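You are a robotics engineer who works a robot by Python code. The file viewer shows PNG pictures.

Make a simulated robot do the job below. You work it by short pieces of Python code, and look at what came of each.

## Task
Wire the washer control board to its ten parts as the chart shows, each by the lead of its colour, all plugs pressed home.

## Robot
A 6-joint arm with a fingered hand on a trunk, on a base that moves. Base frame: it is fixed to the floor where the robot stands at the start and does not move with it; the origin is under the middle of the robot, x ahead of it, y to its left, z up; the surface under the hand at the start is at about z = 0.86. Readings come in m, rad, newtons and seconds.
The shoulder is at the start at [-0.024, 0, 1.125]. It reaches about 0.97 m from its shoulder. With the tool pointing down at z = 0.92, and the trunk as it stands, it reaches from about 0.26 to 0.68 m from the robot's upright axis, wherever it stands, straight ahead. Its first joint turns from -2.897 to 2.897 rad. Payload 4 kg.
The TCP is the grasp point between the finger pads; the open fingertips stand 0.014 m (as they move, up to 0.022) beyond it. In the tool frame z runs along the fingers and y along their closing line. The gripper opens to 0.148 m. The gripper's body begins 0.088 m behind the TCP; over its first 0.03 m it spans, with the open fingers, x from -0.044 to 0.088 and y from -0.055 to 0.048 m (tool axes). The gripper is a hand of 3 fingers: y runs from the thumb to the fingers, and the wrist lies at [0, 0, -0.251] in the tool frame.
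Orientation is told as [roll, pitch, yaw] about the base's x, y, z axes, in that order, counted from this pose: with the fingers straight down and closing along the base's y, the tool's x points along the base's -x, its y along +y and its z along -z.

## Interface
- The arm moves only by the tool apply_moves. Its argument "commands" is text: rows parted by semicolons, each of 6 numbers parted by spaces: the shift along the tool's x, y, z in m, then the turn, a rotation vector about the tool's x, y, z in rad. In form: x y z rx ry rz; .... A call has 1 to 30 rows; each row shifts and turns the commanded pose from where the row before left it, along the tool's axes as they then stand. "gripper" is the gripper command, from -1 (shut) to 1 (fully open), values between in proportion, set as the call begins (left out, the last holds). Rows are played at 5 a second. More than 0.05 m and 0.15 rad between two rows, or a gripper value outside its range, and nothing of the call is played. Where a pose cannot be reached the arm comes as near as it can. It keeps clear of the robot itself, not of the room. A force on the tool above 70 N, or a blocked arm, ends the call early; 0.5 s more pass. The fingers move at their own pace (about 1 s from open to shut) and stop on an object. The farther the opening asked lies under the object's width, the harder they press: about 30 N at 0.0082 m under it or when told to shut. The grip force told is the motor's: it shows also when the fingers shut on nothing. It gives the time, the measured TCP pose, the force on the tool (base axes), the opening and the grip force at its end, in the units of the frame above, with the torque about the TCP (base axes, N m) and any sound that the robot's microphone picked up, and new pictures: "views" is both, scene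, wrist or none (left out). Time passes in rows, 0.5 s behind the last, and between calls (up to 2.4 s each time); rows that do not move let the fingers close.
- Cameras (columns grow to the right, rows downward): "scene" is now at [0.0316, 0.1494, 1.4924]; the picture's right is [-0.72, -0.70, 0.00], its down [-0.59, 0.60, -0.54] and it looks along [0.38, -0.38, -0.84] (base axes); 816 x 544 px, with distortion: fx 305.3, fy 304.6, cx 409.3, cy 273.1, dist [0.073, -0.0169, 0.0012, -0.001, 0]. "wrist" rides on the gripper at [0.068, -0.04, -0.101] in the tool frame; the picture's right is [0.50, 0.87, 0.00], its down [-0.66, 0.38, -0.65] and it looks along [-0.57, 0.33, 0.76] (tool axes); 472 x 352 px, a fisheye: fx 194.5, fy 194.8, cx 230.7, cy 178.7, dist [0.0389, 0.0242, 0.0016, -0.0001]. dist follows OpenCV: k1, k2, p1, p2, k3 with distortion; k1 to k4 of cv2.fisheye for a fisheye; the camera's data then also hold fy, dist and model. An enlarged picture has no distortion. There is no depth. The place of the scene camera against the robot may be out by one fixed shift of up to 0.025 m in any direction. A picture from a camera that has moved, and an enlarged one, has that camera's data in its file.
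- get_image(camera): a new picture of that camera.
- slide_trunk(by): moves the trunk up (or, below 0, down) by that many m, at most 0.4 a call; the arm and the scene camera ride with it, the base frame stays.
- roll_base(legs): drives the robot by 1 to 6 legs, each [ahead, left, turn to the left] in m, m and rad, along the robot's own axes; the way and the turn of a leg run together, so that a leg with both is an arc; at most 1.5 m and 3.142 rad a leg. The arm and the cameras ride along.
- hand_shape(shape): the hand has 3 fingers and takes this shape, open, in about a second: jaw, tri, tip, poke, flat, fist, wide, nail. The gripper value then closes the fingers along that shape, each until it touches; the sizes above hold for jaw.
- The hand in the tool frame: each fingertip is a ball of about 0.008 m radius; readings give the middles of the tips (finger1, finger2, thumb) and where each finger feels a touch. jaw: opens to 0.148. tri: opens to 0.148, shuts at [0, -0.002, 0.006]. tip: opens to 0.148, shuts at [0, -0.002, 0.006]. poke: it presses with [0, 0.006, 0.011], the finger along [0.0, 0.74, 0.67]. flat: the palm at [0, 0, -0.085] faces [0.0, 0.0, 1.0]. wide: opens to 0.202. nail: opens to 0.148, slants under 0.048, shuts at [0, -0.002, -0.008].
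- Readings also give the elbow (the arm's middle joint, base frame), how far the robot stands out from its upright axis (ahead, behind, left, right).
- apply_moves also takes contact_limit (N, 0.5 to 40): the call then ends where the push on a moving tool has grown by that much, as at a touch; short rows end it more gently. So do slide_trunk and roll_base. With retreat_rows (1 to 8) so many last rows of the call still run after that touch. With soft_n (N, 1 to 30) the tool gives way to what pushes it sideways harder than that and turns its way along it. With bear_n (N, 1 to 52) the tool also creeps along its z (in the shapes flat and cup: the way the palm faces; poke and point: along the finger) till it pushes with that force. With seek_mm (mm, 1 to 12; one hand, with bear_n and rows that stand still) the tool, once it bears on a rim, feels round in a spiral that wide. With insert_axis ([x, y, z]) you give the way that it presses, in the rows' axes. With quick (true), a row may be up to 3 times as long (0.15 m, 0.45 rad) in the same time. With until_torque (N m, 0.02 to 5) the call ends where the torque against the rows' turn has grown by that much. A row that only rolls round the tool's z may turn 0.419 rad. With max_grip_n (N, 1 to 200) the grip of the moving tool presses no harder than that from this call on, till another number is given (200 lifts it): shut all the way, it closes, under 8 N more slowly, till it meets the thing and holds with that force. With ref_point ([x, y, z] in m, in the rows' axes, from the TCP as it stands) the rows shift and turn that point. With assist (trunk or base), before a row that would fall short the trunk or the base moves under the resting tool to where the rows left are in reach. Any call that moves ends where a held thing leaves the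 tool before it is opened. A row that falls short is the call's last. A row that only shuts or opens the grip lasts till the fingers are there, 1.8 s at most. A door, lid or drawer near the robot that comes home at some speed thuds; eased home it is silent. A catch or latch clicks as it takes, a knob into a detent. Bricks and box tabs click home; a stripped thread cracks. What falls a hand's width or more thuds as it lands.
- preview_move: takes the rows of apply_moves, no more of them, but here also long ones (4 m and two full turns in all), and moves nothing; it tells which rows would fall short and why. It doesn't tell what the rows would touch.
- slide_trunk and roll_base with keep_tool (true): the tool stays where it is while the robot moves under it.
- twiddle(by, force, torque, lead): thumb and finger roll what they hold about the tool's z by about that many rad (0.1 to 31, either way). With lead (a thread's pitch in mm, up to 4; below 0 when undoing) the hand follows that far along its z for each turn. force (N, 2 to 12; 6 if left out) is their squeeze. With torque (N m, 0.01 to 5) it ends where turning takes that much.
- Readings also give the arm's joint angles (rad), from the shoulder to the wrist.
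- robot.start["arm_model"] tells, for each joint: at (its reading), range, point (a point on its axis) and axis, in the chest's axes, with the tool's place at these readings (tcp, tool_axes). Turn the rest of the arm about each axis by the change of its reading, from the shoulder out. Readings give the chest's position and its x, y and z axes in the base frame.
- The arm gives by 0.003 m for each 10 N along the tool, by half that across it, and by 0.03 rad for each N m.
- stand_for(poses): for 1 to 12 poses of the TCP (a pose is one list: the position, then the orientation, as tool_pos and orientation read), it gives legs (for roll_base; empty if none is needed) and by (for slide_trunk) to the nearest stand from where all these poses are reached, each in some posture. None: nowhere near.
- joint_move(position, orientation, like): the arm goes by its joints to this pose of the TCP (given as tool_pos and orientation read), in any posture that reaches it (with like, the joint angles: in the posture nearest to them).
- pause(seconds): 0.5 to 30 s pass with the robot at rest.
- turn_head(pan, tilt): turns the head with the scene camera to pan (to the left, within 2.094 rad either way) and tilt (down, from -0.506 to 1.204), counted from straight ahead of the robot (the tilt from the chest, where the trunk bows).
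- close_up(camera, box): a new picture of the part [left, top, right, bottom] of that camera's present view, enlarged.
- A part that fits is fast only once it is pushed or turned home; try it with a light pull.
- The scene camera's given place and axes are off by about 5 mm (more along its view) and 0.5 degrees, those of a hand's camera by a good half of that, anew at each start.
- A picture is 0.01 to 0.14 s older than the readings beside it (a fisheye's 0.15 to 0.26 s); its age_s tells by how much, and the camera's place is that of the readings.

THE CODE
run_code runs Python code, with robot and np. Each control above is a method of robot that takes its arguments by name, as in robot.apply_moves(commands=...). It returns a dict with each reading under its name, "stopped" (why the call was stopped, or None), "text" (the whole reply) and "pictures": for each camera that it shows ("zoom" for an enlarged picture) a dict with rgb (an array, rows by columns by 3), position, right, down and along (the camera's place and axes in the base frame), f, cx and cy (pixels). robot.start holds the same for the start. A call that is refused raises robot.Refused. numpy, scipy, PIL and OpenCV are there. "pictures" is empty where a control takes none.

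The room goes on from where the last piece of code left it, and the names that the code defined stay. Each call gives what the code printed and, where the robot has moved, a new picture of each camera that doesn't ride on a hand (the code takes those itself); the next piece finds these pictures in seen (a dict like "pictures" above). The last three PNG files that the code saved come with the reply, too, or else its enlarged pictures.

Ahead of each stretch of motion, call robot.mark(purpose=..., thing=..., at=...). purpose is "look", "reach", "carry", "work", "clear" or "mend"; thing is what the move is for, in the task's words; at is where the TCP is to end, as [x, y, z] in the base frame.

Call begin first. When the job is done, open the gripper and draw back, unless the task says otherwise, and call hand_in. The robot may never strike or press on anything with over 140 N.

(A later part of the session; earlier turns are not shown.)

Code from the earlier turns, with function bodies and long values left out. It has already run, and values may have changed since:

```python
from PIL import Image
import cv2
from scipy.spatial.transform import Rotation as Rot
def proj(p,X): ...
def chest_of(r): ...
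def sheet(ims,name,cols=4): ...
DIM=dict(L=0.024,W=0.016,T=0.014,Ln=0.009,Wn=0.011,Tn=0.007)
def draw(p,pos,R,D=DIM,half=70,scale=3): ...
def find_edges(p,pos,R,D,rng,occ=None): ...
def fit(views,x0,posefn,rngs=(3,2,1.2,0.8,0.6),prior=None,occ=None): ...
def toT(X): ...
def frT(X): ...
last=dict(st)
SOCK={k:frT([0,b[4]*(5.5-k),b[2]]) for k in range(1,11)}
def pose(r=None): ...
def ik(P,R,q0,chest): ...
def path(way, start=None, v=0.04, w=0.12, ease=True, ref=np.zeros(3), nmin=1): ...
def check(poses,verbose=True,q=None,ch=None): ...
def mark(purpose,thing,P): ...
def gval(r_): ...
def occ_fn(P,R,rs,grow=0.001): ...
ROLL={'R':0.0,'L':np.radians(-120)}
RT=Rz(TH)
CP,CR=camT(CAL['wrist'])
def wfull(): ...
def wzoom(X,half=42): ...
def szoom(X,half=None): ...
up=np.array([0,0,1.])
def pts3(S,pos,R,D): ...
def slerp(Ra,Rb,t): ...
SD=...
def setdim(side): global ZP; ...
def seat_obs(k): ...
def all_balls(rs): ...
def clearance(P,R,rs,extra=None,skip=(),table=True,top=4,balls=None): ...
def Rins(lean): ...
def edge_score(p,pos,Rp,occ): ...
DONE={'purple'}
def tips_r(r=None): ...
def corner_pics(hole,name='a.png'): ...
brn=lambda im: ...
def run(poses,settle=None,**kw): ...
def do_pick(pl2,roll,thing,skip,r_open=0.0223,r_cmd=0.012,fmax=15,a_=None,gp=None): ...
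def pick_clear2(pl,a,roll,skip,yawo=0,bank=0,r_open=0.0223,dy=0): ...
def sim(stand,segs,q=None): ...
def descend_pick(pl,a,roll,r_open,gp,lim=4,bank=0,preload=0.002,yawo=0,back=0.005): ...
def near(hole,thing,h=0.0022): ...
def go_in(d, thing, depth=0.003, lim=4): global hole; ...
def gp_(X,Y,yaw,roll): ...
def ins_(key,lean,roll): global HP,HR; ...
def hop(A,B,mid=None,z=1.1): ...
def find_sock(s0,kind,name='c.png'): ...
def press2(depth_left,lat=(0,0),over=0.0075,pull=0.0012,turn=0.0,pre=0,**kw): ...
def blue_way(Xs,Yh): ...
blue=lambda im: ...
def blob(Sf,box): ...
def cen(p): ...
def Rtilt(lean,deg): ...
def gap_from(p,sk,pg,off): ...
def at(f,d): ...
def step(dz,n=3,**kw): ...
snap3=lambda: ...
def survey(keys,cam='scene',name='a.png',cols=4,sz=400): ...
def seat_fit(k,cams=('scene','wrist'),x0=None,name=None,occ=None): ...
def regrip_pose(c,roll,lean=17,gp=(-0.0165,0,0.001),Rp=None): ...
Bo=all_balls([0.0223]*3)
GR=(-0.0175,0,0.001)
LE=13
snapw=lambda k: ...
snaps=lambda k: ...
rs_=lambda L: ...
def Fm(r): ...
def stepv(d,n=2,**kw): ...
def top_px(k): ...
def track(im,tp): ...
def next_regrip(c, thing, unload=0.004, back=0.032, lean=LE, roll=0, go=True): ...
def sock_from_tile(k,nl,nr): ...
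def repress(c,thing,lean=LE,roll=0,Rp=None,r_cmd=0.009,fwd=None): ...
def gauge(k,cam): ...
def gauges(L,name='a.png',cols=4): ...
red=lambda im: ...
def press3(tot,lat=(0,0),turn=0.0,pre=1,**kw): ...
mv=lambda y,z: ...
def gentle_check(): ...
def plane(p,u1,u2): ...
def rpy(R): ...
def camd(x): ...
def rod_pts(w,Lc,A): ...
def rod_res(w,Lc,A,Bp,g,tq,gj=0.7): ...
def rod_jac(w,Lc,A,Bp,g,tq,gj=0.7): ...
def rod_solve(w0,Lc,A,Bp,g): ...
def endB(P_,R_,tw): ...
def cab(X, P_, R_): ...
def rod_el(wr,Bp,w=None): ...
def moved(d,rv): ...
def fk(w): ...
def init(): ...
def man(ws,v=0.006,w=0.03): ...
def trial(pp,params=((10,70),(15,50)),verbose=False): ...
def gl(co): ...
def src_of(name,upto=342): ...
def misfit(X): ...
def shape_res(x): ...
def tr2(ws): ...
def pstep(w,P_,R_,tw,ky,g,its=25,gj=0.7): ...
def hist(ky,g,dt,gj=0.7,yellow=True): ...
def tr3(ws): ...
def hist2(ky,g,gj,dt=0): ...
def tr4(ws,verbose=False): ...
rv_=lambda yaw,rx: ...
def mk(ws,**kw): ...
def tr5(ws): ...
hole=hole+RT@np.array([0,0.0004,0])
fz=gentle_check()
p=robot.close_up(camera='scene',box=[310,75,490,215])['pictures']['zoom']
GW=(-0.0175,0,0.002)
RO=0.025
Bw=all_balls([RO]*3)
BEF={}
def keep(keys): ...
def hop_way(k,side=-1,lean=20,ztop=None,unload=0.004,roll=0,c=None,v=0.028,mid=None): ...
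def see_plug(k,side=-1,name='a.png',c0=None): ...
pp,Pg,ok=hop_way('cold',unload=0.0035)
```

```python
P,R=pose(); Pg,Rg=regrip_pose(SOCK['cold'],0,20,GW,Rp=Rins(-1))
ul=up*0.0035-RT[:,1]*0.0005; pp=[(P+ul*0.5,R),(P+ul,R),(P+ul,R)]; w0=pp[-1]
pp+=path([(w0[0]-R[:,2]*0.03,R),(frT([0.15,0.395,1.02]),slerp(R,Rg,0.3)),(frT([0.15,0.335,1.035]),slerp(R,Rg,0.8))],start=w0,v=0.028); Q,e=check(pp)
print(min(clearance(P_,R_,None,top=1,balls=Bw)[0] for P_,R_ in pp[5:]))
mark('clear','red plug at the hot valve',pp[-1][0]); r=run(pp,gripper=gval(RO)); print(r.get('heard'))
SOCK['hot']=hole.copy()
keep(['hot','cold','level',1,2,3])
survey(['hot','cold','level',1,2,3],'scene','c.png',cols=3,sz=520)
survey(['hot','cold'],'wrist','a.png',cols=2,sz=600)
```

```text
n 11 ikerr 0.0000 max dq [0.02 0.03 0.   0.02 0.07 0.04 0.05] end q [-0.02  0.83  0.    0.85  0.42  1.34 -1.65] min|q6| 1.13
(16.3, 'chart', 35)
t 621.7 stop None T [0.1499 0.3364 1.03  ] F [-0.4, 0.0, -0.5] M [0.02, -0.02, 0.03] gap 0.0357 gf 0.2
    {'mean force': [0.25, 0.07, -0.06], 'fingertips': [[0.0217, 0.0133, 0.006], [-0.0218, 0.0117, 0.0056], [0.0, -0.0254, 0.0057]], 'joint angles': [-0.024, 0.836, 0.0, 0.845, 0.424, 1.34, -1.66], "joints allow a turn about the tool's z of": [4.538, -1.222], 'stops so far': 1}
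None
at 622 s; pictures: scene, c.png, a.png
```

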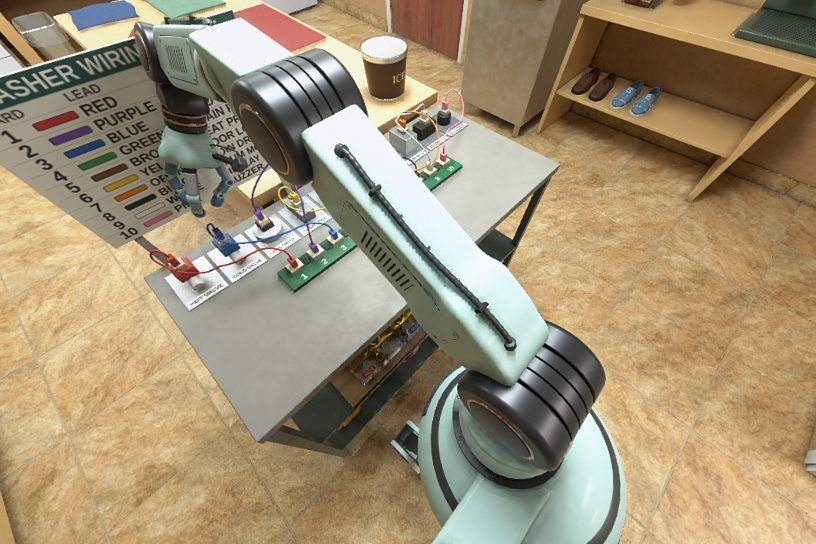

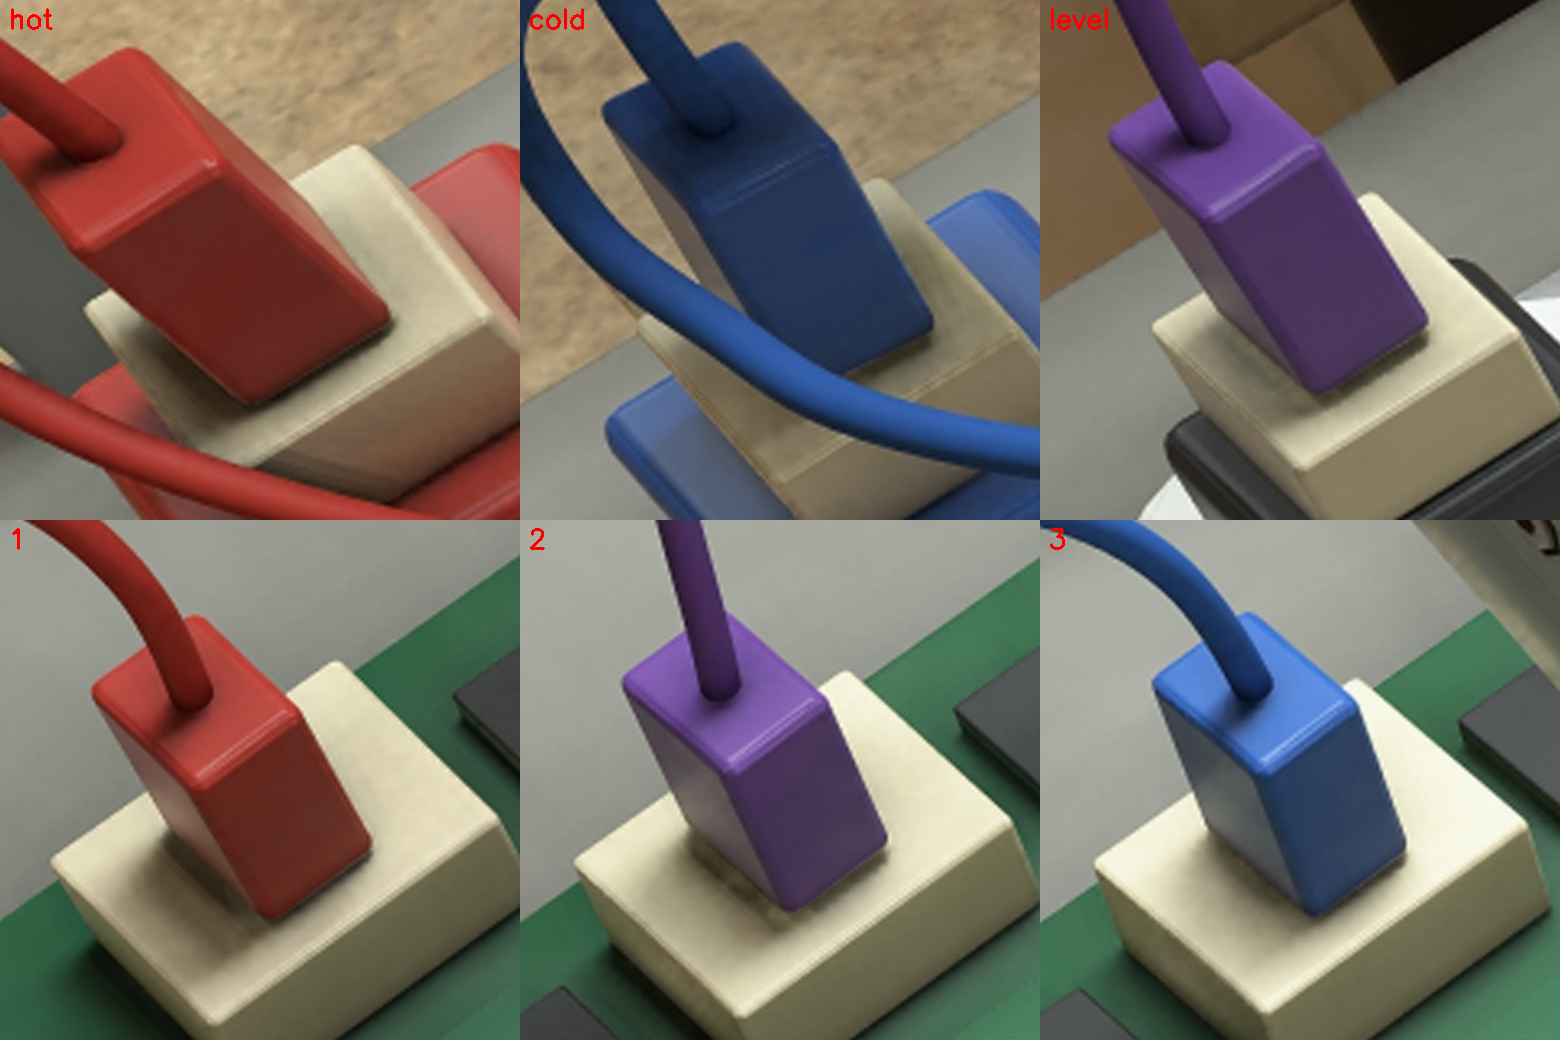

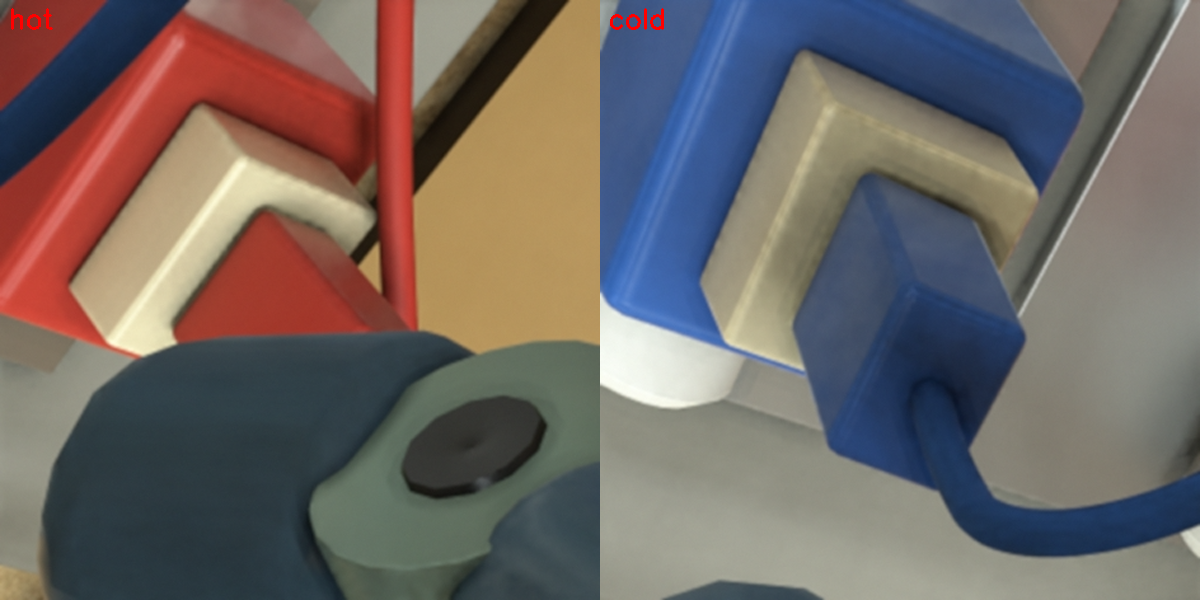

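```python
def rect(p,c,S=12,hx=(-0.024,0.05),hy=0.024):
    xs=np.arange(hx[1],hx[0],-0.001/S); ys=np.arange(hy,-hy,-0.001/S); Xg,Yg=np.meshgrid(xs,ys,indexing='ij'); Pw=c+Xg.reshape(-1,1)*RT[:,0]+Yg.reshape(-1,1)*RT[:,1]
    U=proj(p,Pw).reshape(len(xs),len(ys),2).astype(np.float32); return cv2.remap(p['rgb'],U[...,0],U[...,1],cv2.INTER_CUBIC),xs,ys
ims=[]
for k in ('hot','cold','level','heat','display','buzzer'):
    p=BEF[k][0] if k not in ('hot','level') else BEF[k][-1]; im,xs,ys=rect(p,SOCK[k],S=10,hx=(-0.022,0.022),hy=0.022); im=np.ascontiguousarray(im); v=(SOCK[k]-p['position'])@RT; cv2.putText(im,'%s %.2f %.2f'%(k,v[0]/-v[2],v[1]/-v[2]),(5,20),0,0.6,(255,0,0),2); ims.append(im)
Image.fromarray(np.vstack([np.hstack(ims[:3]),np.hstack(ims[3:])])).save('a.png'); print(src_of('gauge')); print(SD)
```

```text
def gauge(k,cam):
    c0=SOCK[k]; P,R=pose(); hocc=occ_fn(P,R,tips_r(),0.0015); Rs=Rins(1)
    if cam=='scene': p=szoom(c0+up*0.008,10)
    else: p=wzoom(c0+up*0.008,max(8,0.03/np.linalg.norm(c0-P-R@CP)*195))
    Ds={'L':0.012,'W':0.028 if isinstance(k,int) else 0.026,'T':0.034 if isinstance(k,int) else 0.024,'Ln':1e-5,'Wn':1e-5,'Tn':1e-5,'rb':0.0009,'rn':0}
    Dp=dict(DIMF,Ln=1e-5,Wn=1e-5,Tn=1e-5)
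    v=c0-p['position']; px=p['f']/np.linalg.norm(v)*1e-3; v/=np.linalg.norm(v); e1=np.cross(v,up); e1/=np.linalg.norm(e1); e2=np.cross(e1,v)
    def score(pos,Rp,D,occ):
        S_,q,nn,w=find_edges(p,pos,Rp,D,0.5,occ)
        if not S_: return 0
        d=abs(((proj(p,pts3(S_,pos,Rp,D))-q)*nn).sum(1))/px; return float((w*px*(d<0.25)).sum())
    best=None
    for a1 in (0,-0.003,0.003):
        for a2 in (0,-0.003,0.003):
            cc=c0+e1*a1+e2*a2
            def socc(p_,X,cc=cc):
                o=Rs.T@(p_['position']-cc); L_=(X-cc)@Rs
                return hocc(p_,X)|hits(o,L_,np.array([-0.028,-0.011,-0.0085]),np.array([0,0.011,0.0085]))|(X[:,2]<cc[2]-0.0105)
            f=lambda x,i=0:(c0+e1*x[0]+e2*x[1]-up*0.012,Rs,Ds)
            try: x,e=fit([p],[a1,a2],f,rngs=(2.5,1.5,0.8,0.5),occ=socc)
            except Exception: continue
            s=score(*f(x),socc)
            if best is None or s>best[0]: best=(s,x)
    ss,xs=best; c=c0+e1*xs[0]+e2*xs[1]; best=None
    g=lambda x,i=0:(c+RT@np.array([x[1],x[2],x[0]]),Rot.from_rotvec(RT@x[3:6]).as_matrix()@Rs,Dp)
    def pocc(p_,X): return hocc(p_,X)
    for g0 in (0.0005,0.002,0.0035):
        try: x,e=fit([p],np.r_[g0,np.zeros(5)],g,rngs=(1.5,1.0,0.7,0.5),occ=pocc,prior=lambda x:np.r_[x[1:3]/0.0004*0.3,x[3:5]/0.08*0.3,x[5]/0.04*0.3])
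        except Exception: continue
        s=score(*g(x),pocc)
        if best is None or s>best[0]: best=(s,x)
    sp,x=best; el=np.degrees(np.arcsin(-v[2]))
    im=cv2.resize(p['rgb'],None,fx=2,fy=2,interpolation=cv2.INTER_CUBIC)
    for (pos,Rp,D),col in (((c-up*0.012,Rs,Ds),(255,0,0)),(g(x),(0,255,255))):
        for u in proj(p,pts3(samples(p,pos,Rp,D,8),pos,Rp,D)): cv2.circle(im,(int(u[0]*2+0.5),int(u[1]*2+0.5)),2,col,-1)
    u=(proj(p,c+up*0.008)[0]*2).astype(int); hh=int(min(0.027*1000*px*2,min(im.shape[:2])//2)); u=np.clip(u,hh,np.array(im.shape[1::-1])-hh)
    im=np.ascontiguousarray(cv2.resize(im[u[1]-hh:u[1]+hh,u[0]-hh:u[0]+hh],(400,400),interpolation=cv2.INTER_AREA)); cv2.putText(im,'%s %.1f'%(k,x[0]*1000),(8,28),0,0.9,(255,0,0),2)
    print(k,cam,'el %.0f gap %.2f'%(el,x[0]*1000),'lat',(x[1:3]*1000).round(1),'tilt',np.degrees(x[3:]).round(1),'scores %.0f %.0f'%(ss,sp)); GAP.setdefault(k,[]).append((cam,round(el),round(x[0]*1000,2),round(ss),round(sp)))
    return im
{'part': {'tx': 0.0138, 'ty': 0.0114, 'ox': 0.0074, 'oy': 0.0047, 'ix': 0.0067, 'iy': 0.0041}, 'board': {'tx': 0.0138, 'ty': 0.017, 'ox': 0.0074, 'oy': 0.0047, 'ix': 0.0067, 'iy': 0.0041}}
at 622 s; pictures: a.png
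```

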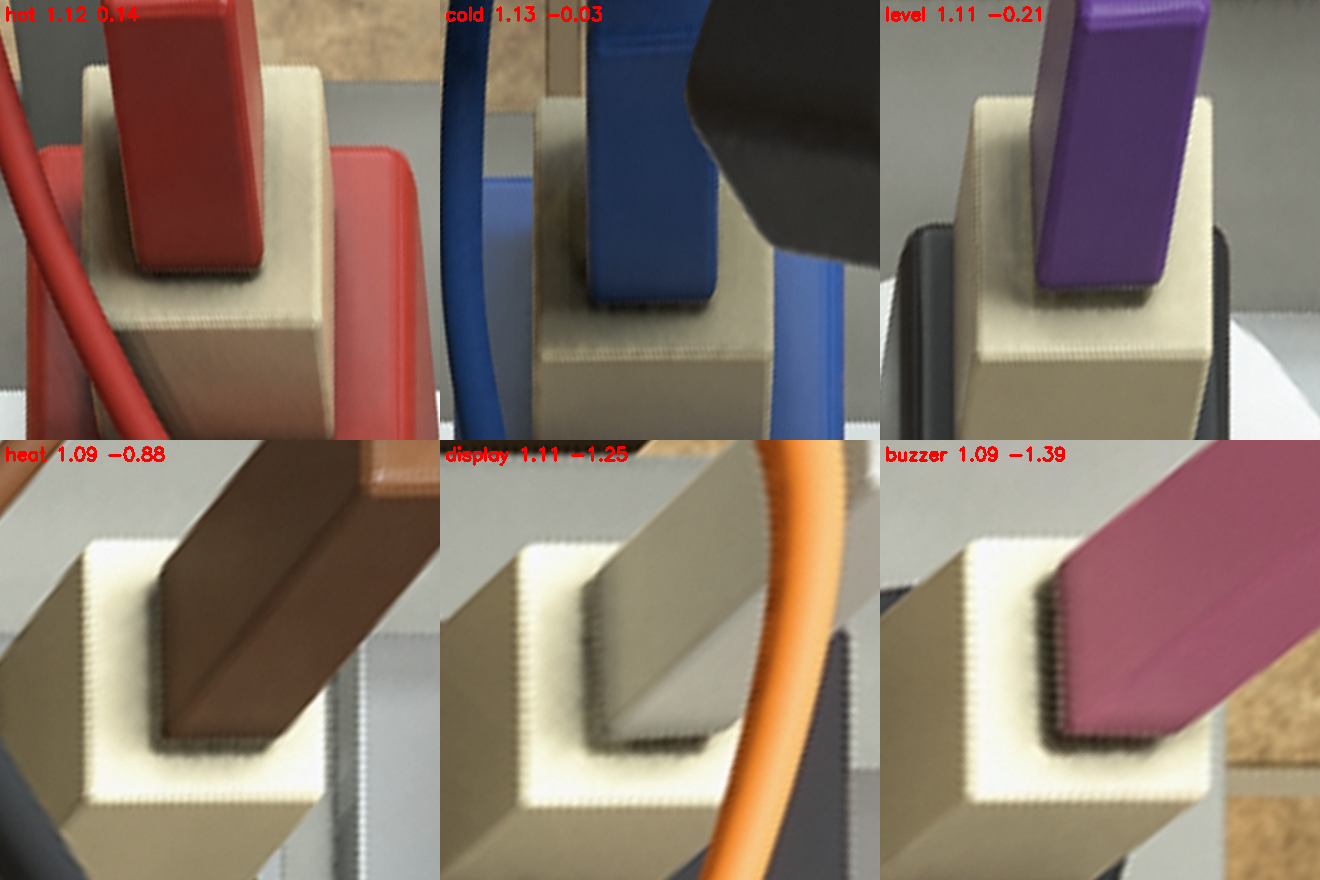

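```python
def rects(L,name='a.png',cols=3):
    ims=[]
    for k,p in L:
        im,xs,ys=rect(p,SOCK[k],S=10,hx=(-0.022,0.022),hy=0.024); im=np.ascontiguousarray(im[:440,:480]); v=(SOCK[k]-p['position'])@RT; cv2.putText(im,'%s %.2f %.2f'%(k,v[0]/-v[2],v[1]/-v[2]),(5,20),0,0.6,(255,0,0),2); ims.append(im)
    while len(ims)%cols: ims.append(ims[0]*0)
    Image.fromarray(np.vstack([np.hstack(ims[i:i+cols]) for i in range(0,len(ims),cols)])).save(name)
def wz(k):
    P,R=pose(); return wzoom(SOCK[k]+up*0.004,max(8,0.03/np.linalg.norm(SOCK[k]-P-R@CP)*195))
sz=lambda k:szoom(SOCK[k]+up*0.008,10)
rects([('hot',wz('hot')),('cold',wz('cold')),('door',sz('door')),(1,sz(1)),(2,sz(2)),(3,sz(3)),(8,BEF[9][0]),(9,BEF[9][0]),(10,BEF[10][0])])
```

```text
at 622 s; pictures: a.png
```

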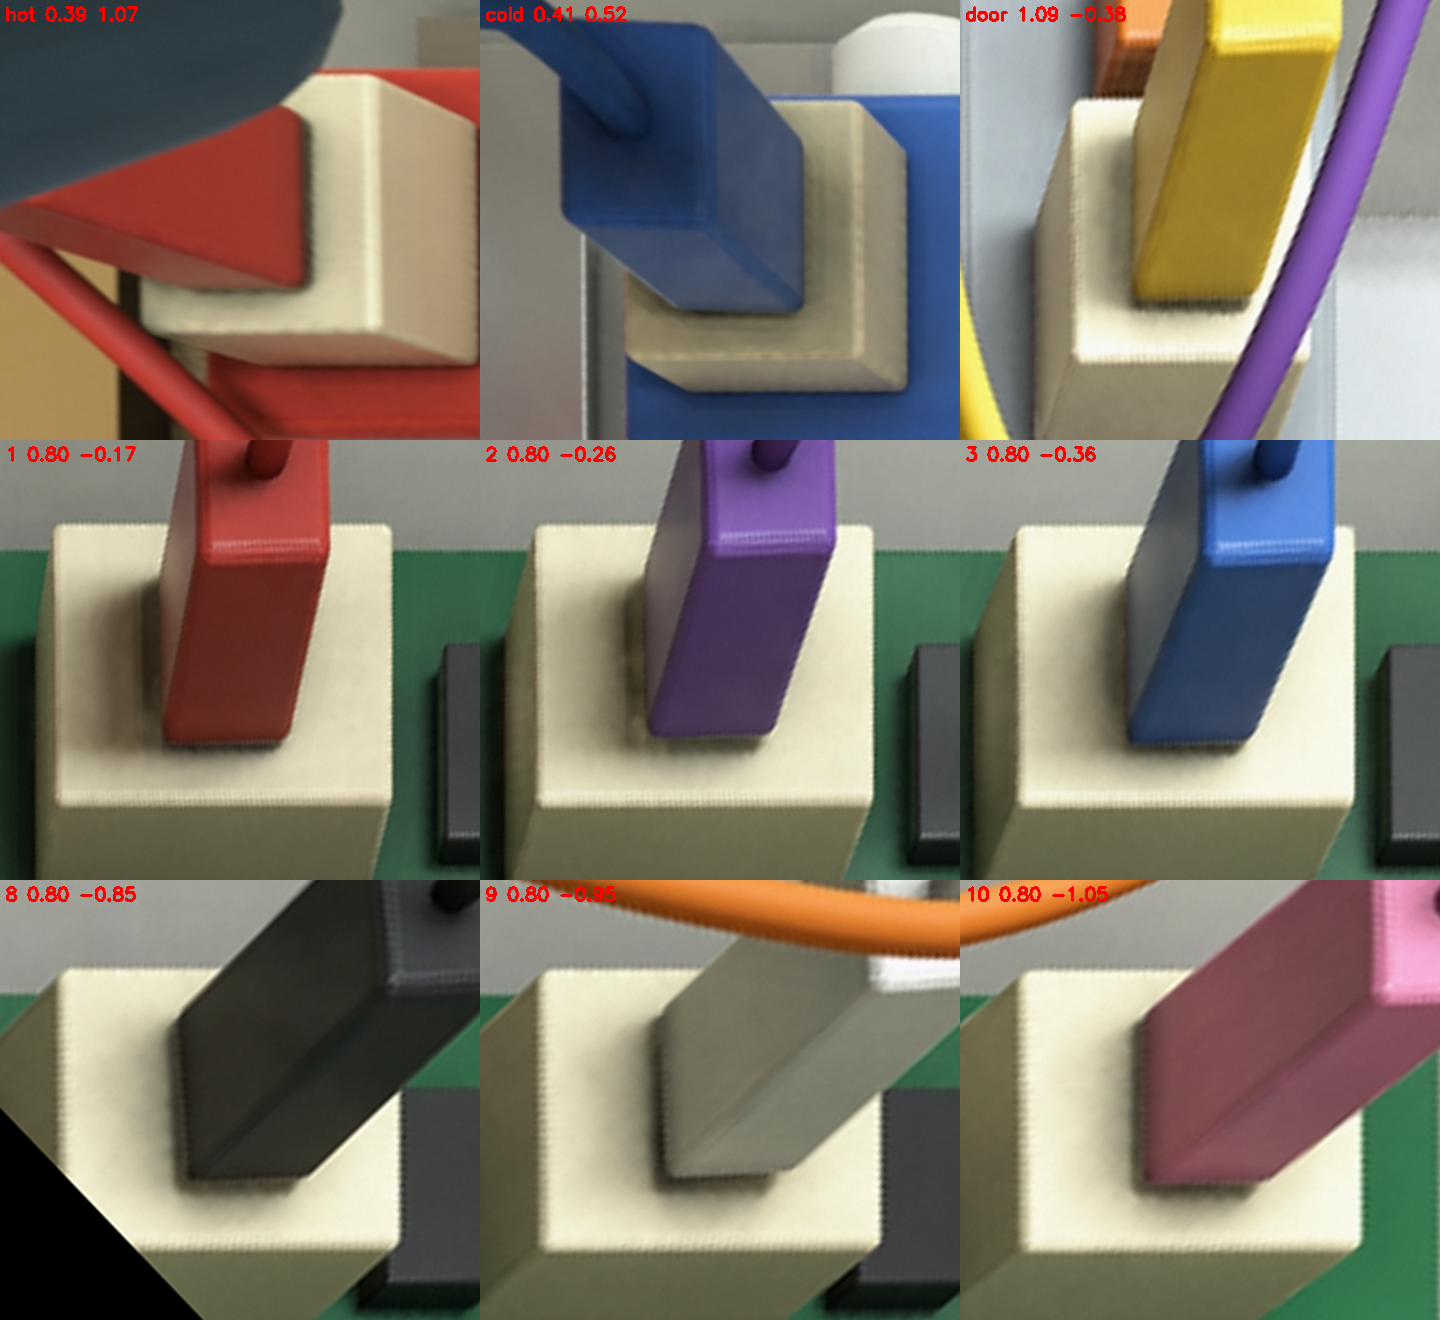

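```python
P,R=pose()
for side,rl in ((1,ROLL['L']),(-1,0)):
  for ln in (15,22):
    Pg,Rg=regrip_pose(SOCK['level'],rl,ln,GW,Rp=Rins(side)); q,e=ik(Pg,Rg,np.array(last['joint angles']),chest_of(last)); print(side,ln,round(float(e),3),q.round(2),'turn %.2f'%Rot.from_matrix(Rg@R.T).magnitude(),clearance(Pg,Rg,None,top=3,balls=Bw,skip=('plug_level',)),'cam',toT(Pg+Rg@CP).round(3))
Pg,Rg=regrip_pose(SOCK['level'],ROLL['L'],18,GW,Rp=Rins(1)); Yv=RT[:,1]; Ph=Pg+Yv*0.014+up*0.014
pp=path([(frT([0.148,0.31,1.015]),slerp(R,Rg,0.75)),(Ph+Yv*0.012+up*0.015,Rg),(Ph,Rg)],v=0.025); check(pp); print([clearance(P_,R_,None,top=1,balls=Bw)[0] for P_,R_ in pp])
```

```text
1 15 0.0 [-0.16  0.95  0.    0.85 -0.29  1.26 -0.27] turn 1.24 [(10.3, 'level_s', 77), (12.6, 'chart', 35), (13.5, 'plug_cold', 9)] cam [0.083 0.329 1.027]
1 22 0.0 [-0.2   0.99  0.    0.81 -0.42  1.32 -0.19] turn 1.30 [(7.1, 'plug_cold', 9), (10.7, 'level_s', 77), (12.6, 'chart', 35)] cam [0.083 0.34  1.017]
-1 15 0.0 [ 0.07  0.92  0.    0.91  0.29  1.21 -1.75] turn 0.15 [(10.3, 'level_s', 51), (12.6, 'chart', 35), (17.6, 'level', 77)] cam [0.083 0.174 1.028]
-1 22 0.0 [ 0.11  0.95  0.    0.89  0.42  1.24 -1.83] turn 0.03 [(10.7, 'level_s', 51), (12.6, 'chart', 35), (13.8, 'level', 77)] cam [0.083 0.163 1.018]
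n 14 ikerr 0.0000 max dq [0.02 0.07 0.   0.07 0.08 0.05 0.14] end q [-0.2   0.97  0.    0.8  -0.34  1.33 -0.23] min|q6| 1.16
[(16.5, 'chart', 35), (16.9, 'chart', 35), (17.2, 'chart', 35), (17.4, 'chart', 35), (17.4, 'chart', 35), (17.2, 'chart', 35), (17.0, 'chart', 35), (16.6, 'chart', 35), (16.2, 'chart', 35), (15.6, 'chart', 35), (14.4, 'chart', 35), (11.5, 'plug_cold', 18), (9.0, 'plug_cold', 15), (7.1, 'plug_level', 51)]
at 622 s; pictures: none, as the robot has not moved
```

```python
Pg,Rg=regrip_pose(SOCK['level'],ROLL['L'],13,GW,Rp=Rins(1)); Ph=Pg+Yv*0.013+up*0.016
pp=path([(frT([0.148,0.30,1.015]),slerp(R,Rg,0.8)),(Ph+Yv*0.010+up*0.015,Rg),(Ph,Rg)],v=0.025,w=0.135); Q,e=check(pp); print(min(clearance(P_,R_,None,top=1,balls=Bw)[0] for P_,R_ in pp))
mark('mend','purple plug at the level switch',Pg); r=run(pp)
c=see_plug('level',1)
```

```text
n 12 ikerr 0.0000 max dq [0.02 0.07 0.   0.06 0.08 0.05 0.16] end q [-0.17  0.94  0.    0.83 -0.26  1.29 -0.28] min|q6| 1.17
(7.6, 'plug_level', 77)
t 624.6 stop None T [0.1531 0.2754 0.9514] F [-0.2, 0.5, 0.8] M [-0.01, -0.02, -0.01] gap 0.0357 gf 0.0
    {'mean force': [0.41, 0.5, -0.32], 'fingertips': [[0.0217, 0.0133, 0.006], [-0.0218, 0.0117, 0.0056], [0.0, -0.0254, 0.0057]], 'joint angles': [-0.168, 0.937, 0.0, 0.833, -0.253, 1.29, -0.283], "joints allow a turn about the tool's z of": [3.142, -2.618], 'stops so far': 1}
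score 16 shift [0.0011 0.0013 0.    ]
at 625 s; pictures: scene, a.png
```

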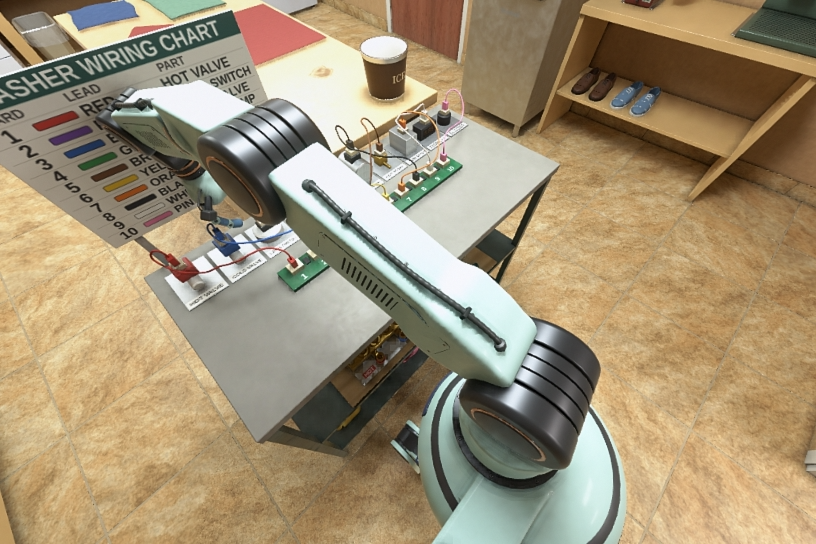

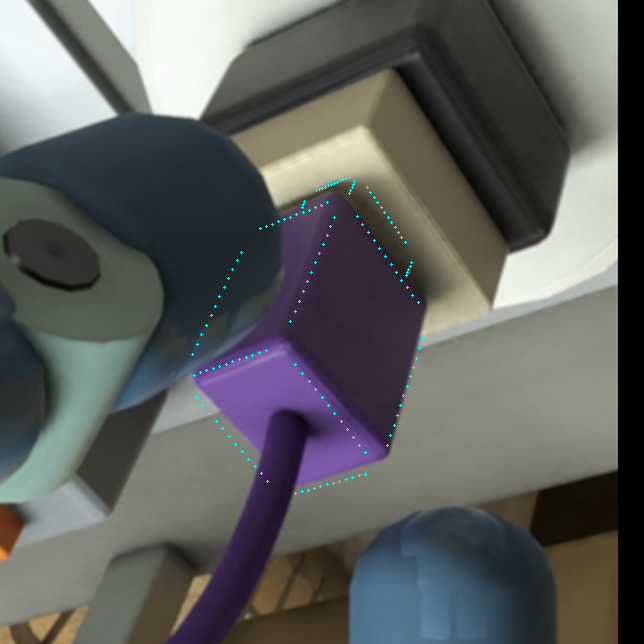

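```python
def see_plug(k,side=-1,name='a.png',c0=None,Rp=None):
    P,R=pose(); occ=occ_fn(P,R,tips_r(),0.002); c0=SOCK[k]+up*0.0015 if c0 is None else c0; pw=wzoom(c0+up*0.010,40); Rp=Rins(side) if Rp is None else Rp; best=None; D_=dict(DIM,Ln=1e-5,Wn=1e-5,Tn=1e-5)
    g=lambda x,i=0:(c0+RT@x[:3],Rot.from_rotvec(RT@x[3:]).as_matrix()@Rp,D_)
    def score(x):
        pos,Rq,_=g(x); S_,q,nn,w=find_edges(pw,pos,Rq,D_,0.5,occ)
        if not S_: return 0
        px=pw['f']/np.linalg.norm(pos-pw['position'])*1e-3; d=abs(((proj(pw,pts3(S_,pos,Rq,D_))-q)*nn).sum(1))/px; return float((w*px*(d<0.25)).sum())
    for dx in (0,0.002,-0.002,0.004,-0.004):
        for dy in (0,0.002,-0.002,0.005,-0.005):
            try: x,e=fit([pw],np.r_[dx,dy,0,0,0,0],g,rngs=(2,1.2,0.8,0.6),occ=occ,prior=lambda x:np.r_[x[2]/0.001*0.3,x[3:]/0.05*0.3])
            except Exception: continue
            s_=score(x)
            if best is None or s_>best[0]: best=(s_,x)
    x=best[1]; pos,Rq,_=g(x); print('score %.0f'%best[0],'shift',x[:3]*1000,'tilt',np.degrees(x[3:]).round(1)); sheet([draw(pw,pos,Rq,half=230,scale=1.4)],name)
    c=pos-Rq[:,0]*0.017; return np.r_[c[:2],c0[2]-0.0005]
c=see_plug('level',1); pre=wz('level')
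r=repress(c,'purple plug at the level switch',lean=13,roll=ROLL['L'],Rp=Rins(1),r_cmd=0.010,fwd=-RT[:,1])
rects([('level',pre),('level',wz('level'))],'b.png',cols=2)
```

```text
score 23 shift [-0.7554  2.1366 -0.6415] tilt [-1.1  3.2  0.3]
t 625.6 stop None T [0.1552 0.2657 0.9412] F [-0.7, 0.2, 0.4] M [0.03, 0.03, -0.01] gap 0.0357 gf 0.1
    {'fingertips': [[0.0217, 0.0133, 0.006], [-0.0218, 0.0117, 0.0056], [0.0, -0.0254, 0.0057]], 'joint angles': [-0.154, 0.944, 0.0, 0.852, -0.262, 1.257, -0.284], "joints allow a turn about the tool's z of": [3.142, -2.618], 'stops so far': 1}
t 627.3 stop None T [0.1537 0.2648 0.9416] F [-0.9, -1.1, 0.1] M [-0.04, 0.05, -0.03] gap 0.0165 gf 15.5
    {'mean force': [-0.33, -0.4, -0.1], 'fingertips': [[0.0009, 0.0002, -0.0005], [-0.0118, 0.0099, 0.0047], [-0.0003, -0.0163, 0.0045]], 'touch': [[-0.0039, -0.0025, 0.001], [-0.0101, 0.0049, 0.0052], [-0.0023, -0.0105, 0.005]], 'joint angles': [-0.154, 0.946, 0.0, 0.848, -0.262, 1.258, -0.286], "joints allow a turn about the tool's z of": [3.142, -2.618], 'stops so far': 1}
touch [array([-0.    ,  0.0067,  0.0227]), array([0.0095, 0.0041, 0.019 ]), array([-0.0078,  0.0033,  0.0194])]
t 629.4 stop None T [0.1532 0.2641 0.9403] F [-3.2, -1.6, 12.1] M [-0.14, 0.04, 0.02] gap 0.0164 gf 16.0
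    {'mean force': [-2.66, -0.86, 12.91], 'fingertips': [[-0.0007, -0.001, -0.0008], [-0.0127, 0.0081, 0.0045], [-0.0003, -0.0163, 0.0045]], 'touch': [[-0.006, -0.0025, 0.0001], [-0.0106, 0.0036, 0.0052], [-0.0021, -0.0123, 0.0053]], 'joint angles': [-0.157, 0.949, 0.0, 0.848, -0.269, 1.251, -0.279], "joints allow a turn about the tool's z of": [3.142, -2.618], 'stops so far': 1}
F [-2.3386 -1.5318 12.91  ] sunk [-0.0005 -0.0008 -0.0013] None
at 629 s; pictures: scene, a.png, b.png
```

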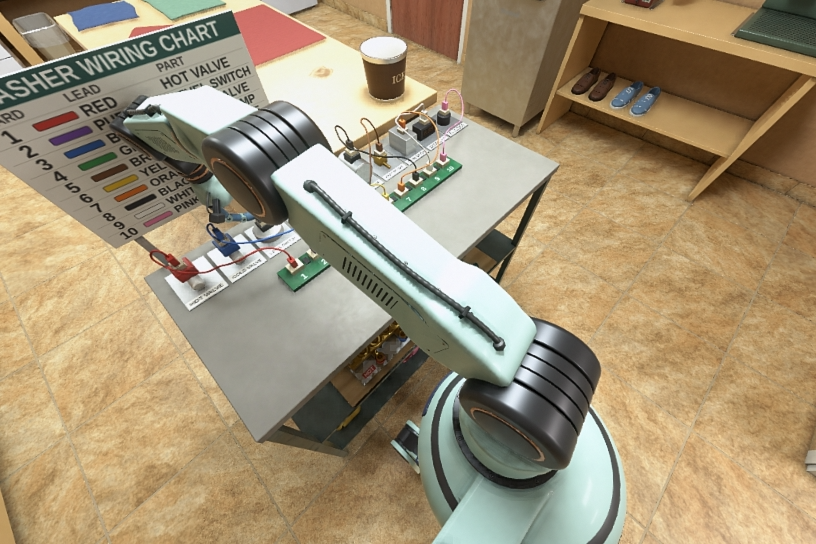

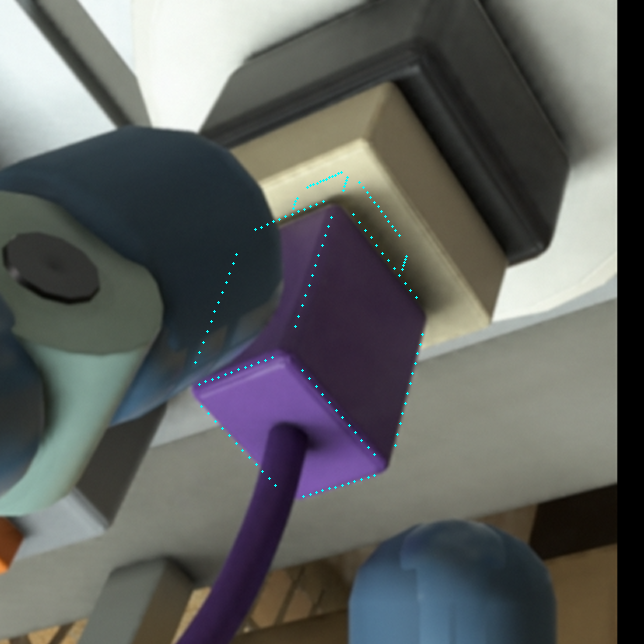

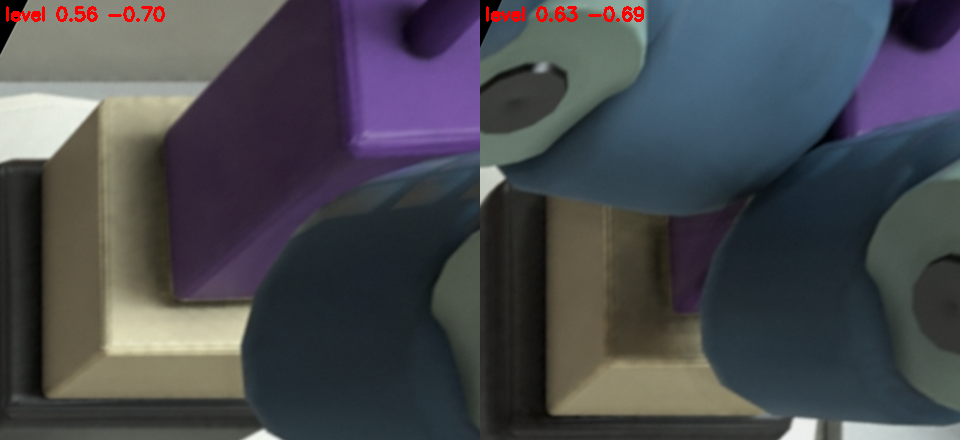

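```python
P,R=pose(); ul=up*0.0062; pp=[(P+ul*0.6,R),(P+ul,R),(P+ul,R)]; w0=pp[-1]
pp+=path([(P+Yv*0.012+up*0.022,R),(frT([0.145,0.285,1.0]),R)],start=w0,v=0.02); Q,e=check(pp); print(min(clearance(P_,R_,None,top=1,balls=Bw)[0] for P_,R_ in pp[4:]))
mark('clear','purple plug at the level switch',pp[-1][0]); r=run(pp,gripper=gval(RO),settle=3); print(r.get('heard'))
rects([('level',pre),('level',wz('level')),('level',sz('level'))],'b.png',cols=3)
```

```text
n 8 ikerr 0.0000 max dq [0.01 0.02 0.   0.02 0.   0.03 0.  ] end q [-0.19  0.88  0.    0.81 -0.26  1.37 -0.27] min|q6| 1.25
(13.2, 'chart', 35)
t 631.7 stop None T [0.1488 0.2857 0.9937] F [-0.8, -0.4, 0.3] M [0.0, -0.01, 0.04] gap 0.0345 gf 0.1
    {'mean force': [-0.32, 0.17, 0.07], 'fingertips': [[0.0213, 0.0122, 0.0057], [-0.0222, 0.0119, 0.0062], [0.0003, -0.0248, 0.0048]], 'joint angles': [-0.188, 0.888, 0.0, 0.812, -0.258, 1.356, -0.278], "joints allow a turn about the tool's z of": [3.142, -2.618], 'stops so far': 1}
None
at 632 s; pictures: scene, b.png
```

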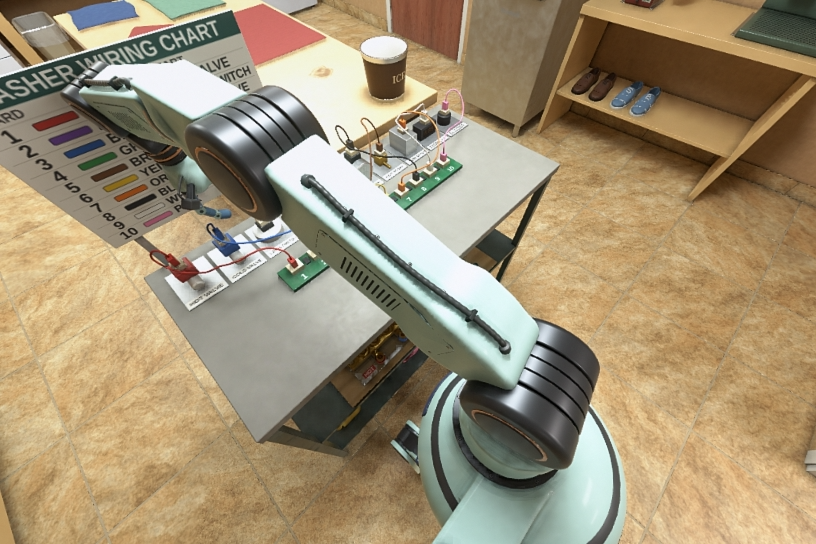

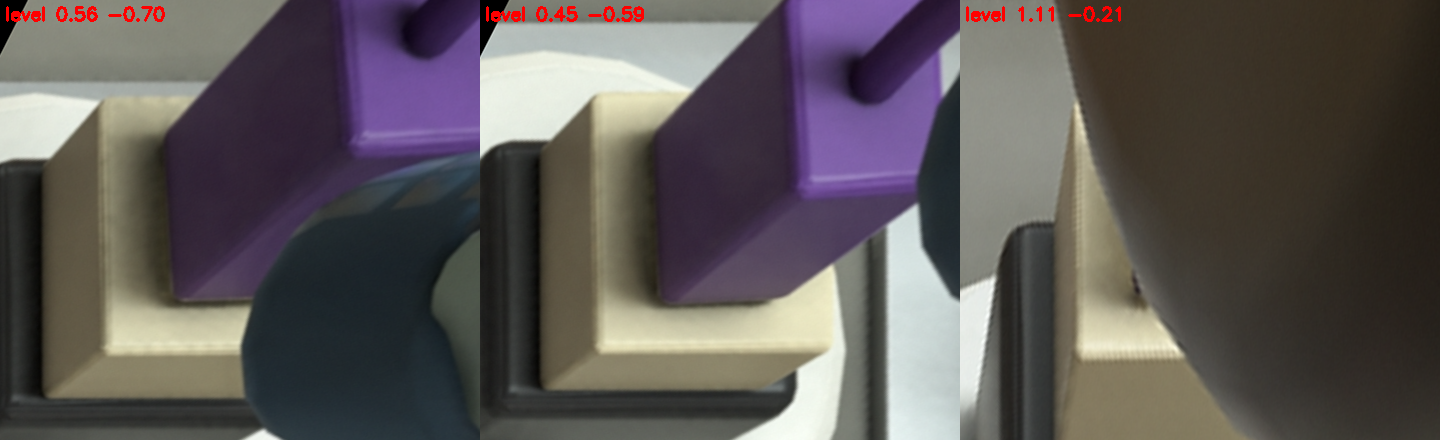

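```python
setdim(True); P,R=pose()
for rl in (0,ROLL['L'],-ROLL['L']):
    Pg,Rg=regrip_pose(SOCK[2],rl,LE,GR); q,e=ik(Pg,Rg,np.array(last['joint angles']),chest_of(last)); print(round(rl,2),round(float(e),3),q.round(2),'turn %.2f'%Rot.from_matrix(Rg@R.T).magnitude(),clearance(Pg,Rg,None,top=3,balls=Bo,skip=('plug_2',)),'cam',toT(Pg+Rg@CP).round(3))
    X=RT[:,0]; pp=path([(frT([0.10,0.295,1.05]),slerp(R,Rg,0.25)),(frT([-0.02,0.265,1.03]),slerp(R,Rg,0.75)),(Pg-X*0.045+up*0.04,Rg),(Pg-X*0.02+up*0.013,Rg)],v=0.03); Q,e=check(pp); print(min(clearance(P_,R_,None,top=1,balls=Bo)[0] for P_,R_ in pp))
```

```text
0 0.0 [ 0.02  0.44  0.    1.98  0.02  0.36 -0.04] turn 0.63 [(8.7, 's2', 25), (13.8, 'plug_1', 18), (13.8, 'plug_3', 44)] cam [-0.072  0.281  0.999]
n 14 ikerr 0.0000 max dq [0.05 0.1  0.   0.18 0.05 0.11 0.05] end q [ 0.02  0.38  0.    2.05  0.02  0.35 -0.05] min|q6| 0.35
(7.7, 'plug_2', 25)
-2.09 0.0 [ 0.02  0.44  0.    1.98  0.02  0.36 -2.14] turn 1.57 [(8.7, 's2', 51), (13.8, 'plug_1', 44), (13.8, 'plug_3', 70)] cam [-0.073  0.14   0.999]
n 17 ikerr 0.0000 max dq [0.06 0.09 0.   0.12 0.08 0.1  0.23] end q [ 0.02  0.38  0.    2.05  0.02  0.35 -2.14] min|q6| 0.35
(7.7, 'plug_2', 51)
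2.09 0.0 [0.02 0.44 0.   1.98 0.02 0.36 2.05] turn 2.65 [(8.7, 's2', 25), (13.8, 'plug_1', 70), (13.8, 'plug_3', 18)] cam [0.046 0.209 1.026]
n 26 ikerr 0.0000 max dq [0.03 0.06 0.   0.07 0.02 0.08 0.11] end q [0.02 0.38 0.   2.05 0.02 0.35 2.05] min|q6| 0.35
(7.7, 'plug_2', 25)
at 632 s; pictures: none, as the robot has not moved
```

```python
Pg,Rg=regrip_pose(SOCK[2]+up*0.002,0,LE,GR)
pp=path([(frT([0.10,0.295,1.05]),slerp(R,Rg,0.25)),(frT([-0.02,0.265,1.03]),slerp(R,Rg,0.75)),(Pg-X*0.045+up*0.04,Rg),(Pg-X*0.02+up*0.013,Rg)],v=0.03); Q,e=check(pp)
mark('mend','purple plug in board socket 2',Pg); r=run(pp,gripper=gval(0.0223),settle=3)
c=see_plug(2,Rp=Rins('near')); pre=wz(2)
rects([('level',BEF['level'][-1]),('level',sz('level')),(2,pre)],'b.png',cols=3)
```

```text
n 14 ikerr 0.0000 max dq [0.05 0.1  0.   0.18 0.05 0.11 0.05] end q [ 0.02  0.38  0.    2.05  0.02  0.36 -0.05] min|q6| 0.36
t 635.2 stop None T [-0.0323  0.2084  0.9223] F [0.3, 0.3, -0.3] M [-0.01, -0.02, 0.01] gap 0.0292 gf 0.0
    {'mean force': [-0.01, 0.26, -0.04], 'fingertips': [[0.0199, 0.0113, 0.0058], [-0.0186, 0.0108, 0.0055], [-0.0001, -0.0219, 0.0062]], 'joint angles': [0.024, 0.377, 0.0, 2.051, 0.028, 0.361, -0.051], "joints allow a turn about the tool's z of": [2.967, -2.967], 'stops so far': 1}
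score 14 shift [ 0.0329  1.0081 -0.2079] tilt [ 0.   1.4 -0.5]
at 635 s; pictures: scene, a.png, b.png
```

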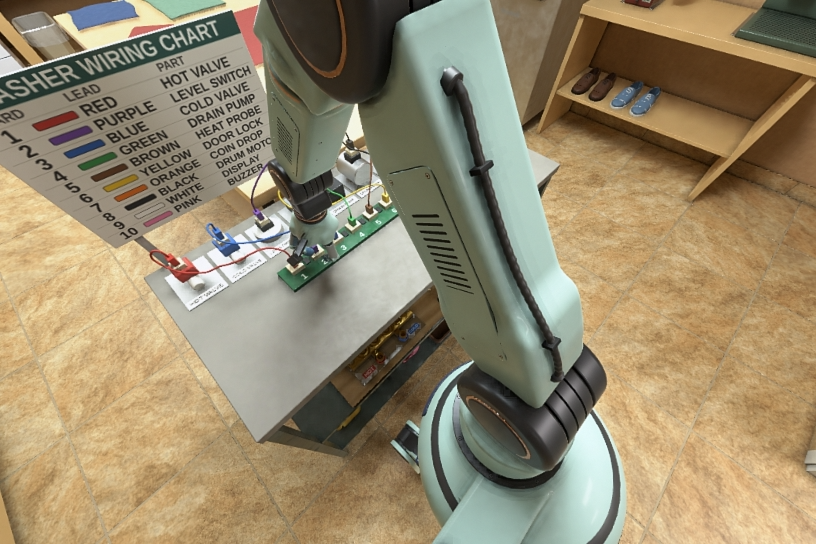

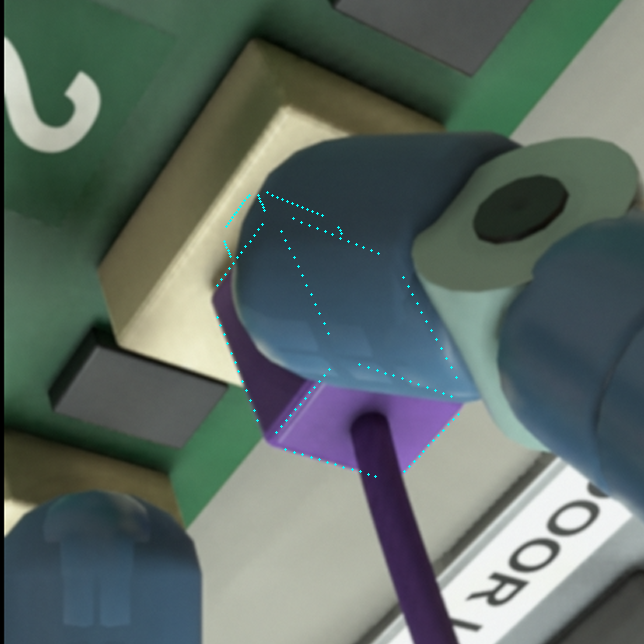

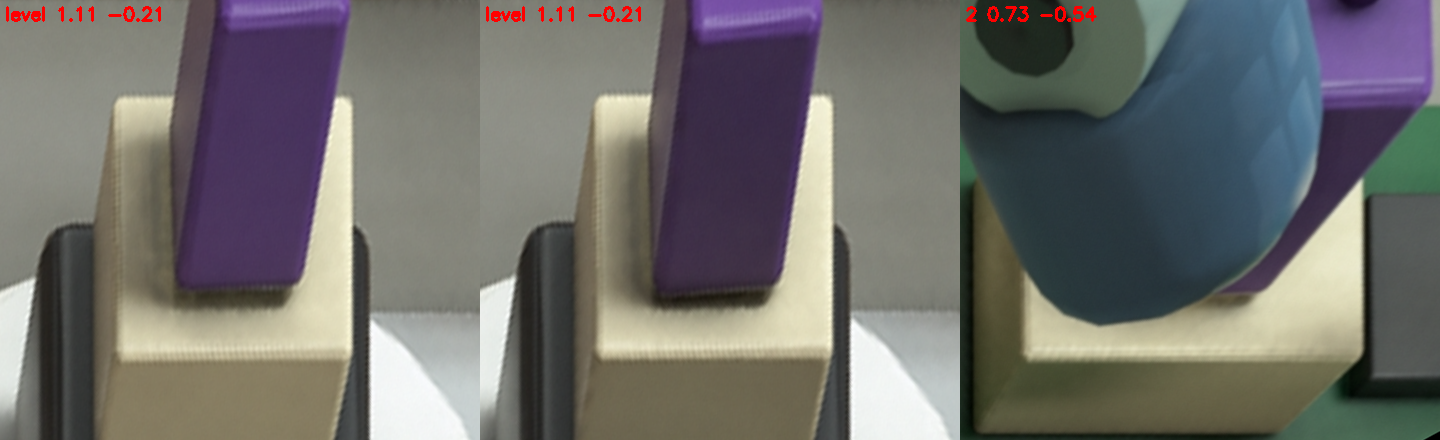

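```python
def front(p,c,S=14,hz=(-0.014,0.028),hy=0.017,xo=-0.009):
    # picture laid on the upright plane of the plug's near face
    zs=np.arange(hz[1],hz[0],-0.001/S); ys=np.arange(hy,-hy,-0.001/S); Zg,Yg=np.meshgrid(zs,ys,indexing='ij'); Pw=c+RT[:,0]*xo+Zg.reshape(-1,1)*up+Yg.reshape(-1,1)*RT[:,1]
    U=proj(p,Pw).reshape(len(zs),len(ys),2).astype(np.float32); return cv2.remap(p['rgb'],U[...,0],U[...,1],cv2.INTER_CUBIC)
def fronts(L,name='a.png',cols=4):
    ims=[]
    for k,p in L:
        im=np.ascontiguousarray(front(p,SOCK[k],S=11)); v=(SOCK[k]-p['position'])@RT; cv2.putText(im,'%s %.2f %.2f'%(k,-v[2]/v[0],v[1]/v[0]),(5,20),0,0.6,(255,0,0),2); ims.append(im)
    while len(ims)%cols: ims.append(ims[0]*0)
    Image.fromarray(np.vstack([np.hstack(ims[i:i+cols]) for i in range(0,len(ims),cols)])).save(name)
Wf=wfull(); Image.fromarray(Wf['rgb']).resize((944,704),Image.BICUBIC).save('b.png')
L=[]
for k in ('cold','level','door','drain','drum',3,4,5):
    try: L.append((k,wz(k)))
    except Exception as e: print(k,e)
fronts(L)
```

```text
at 635 s; pictures: b.png, a.png
```

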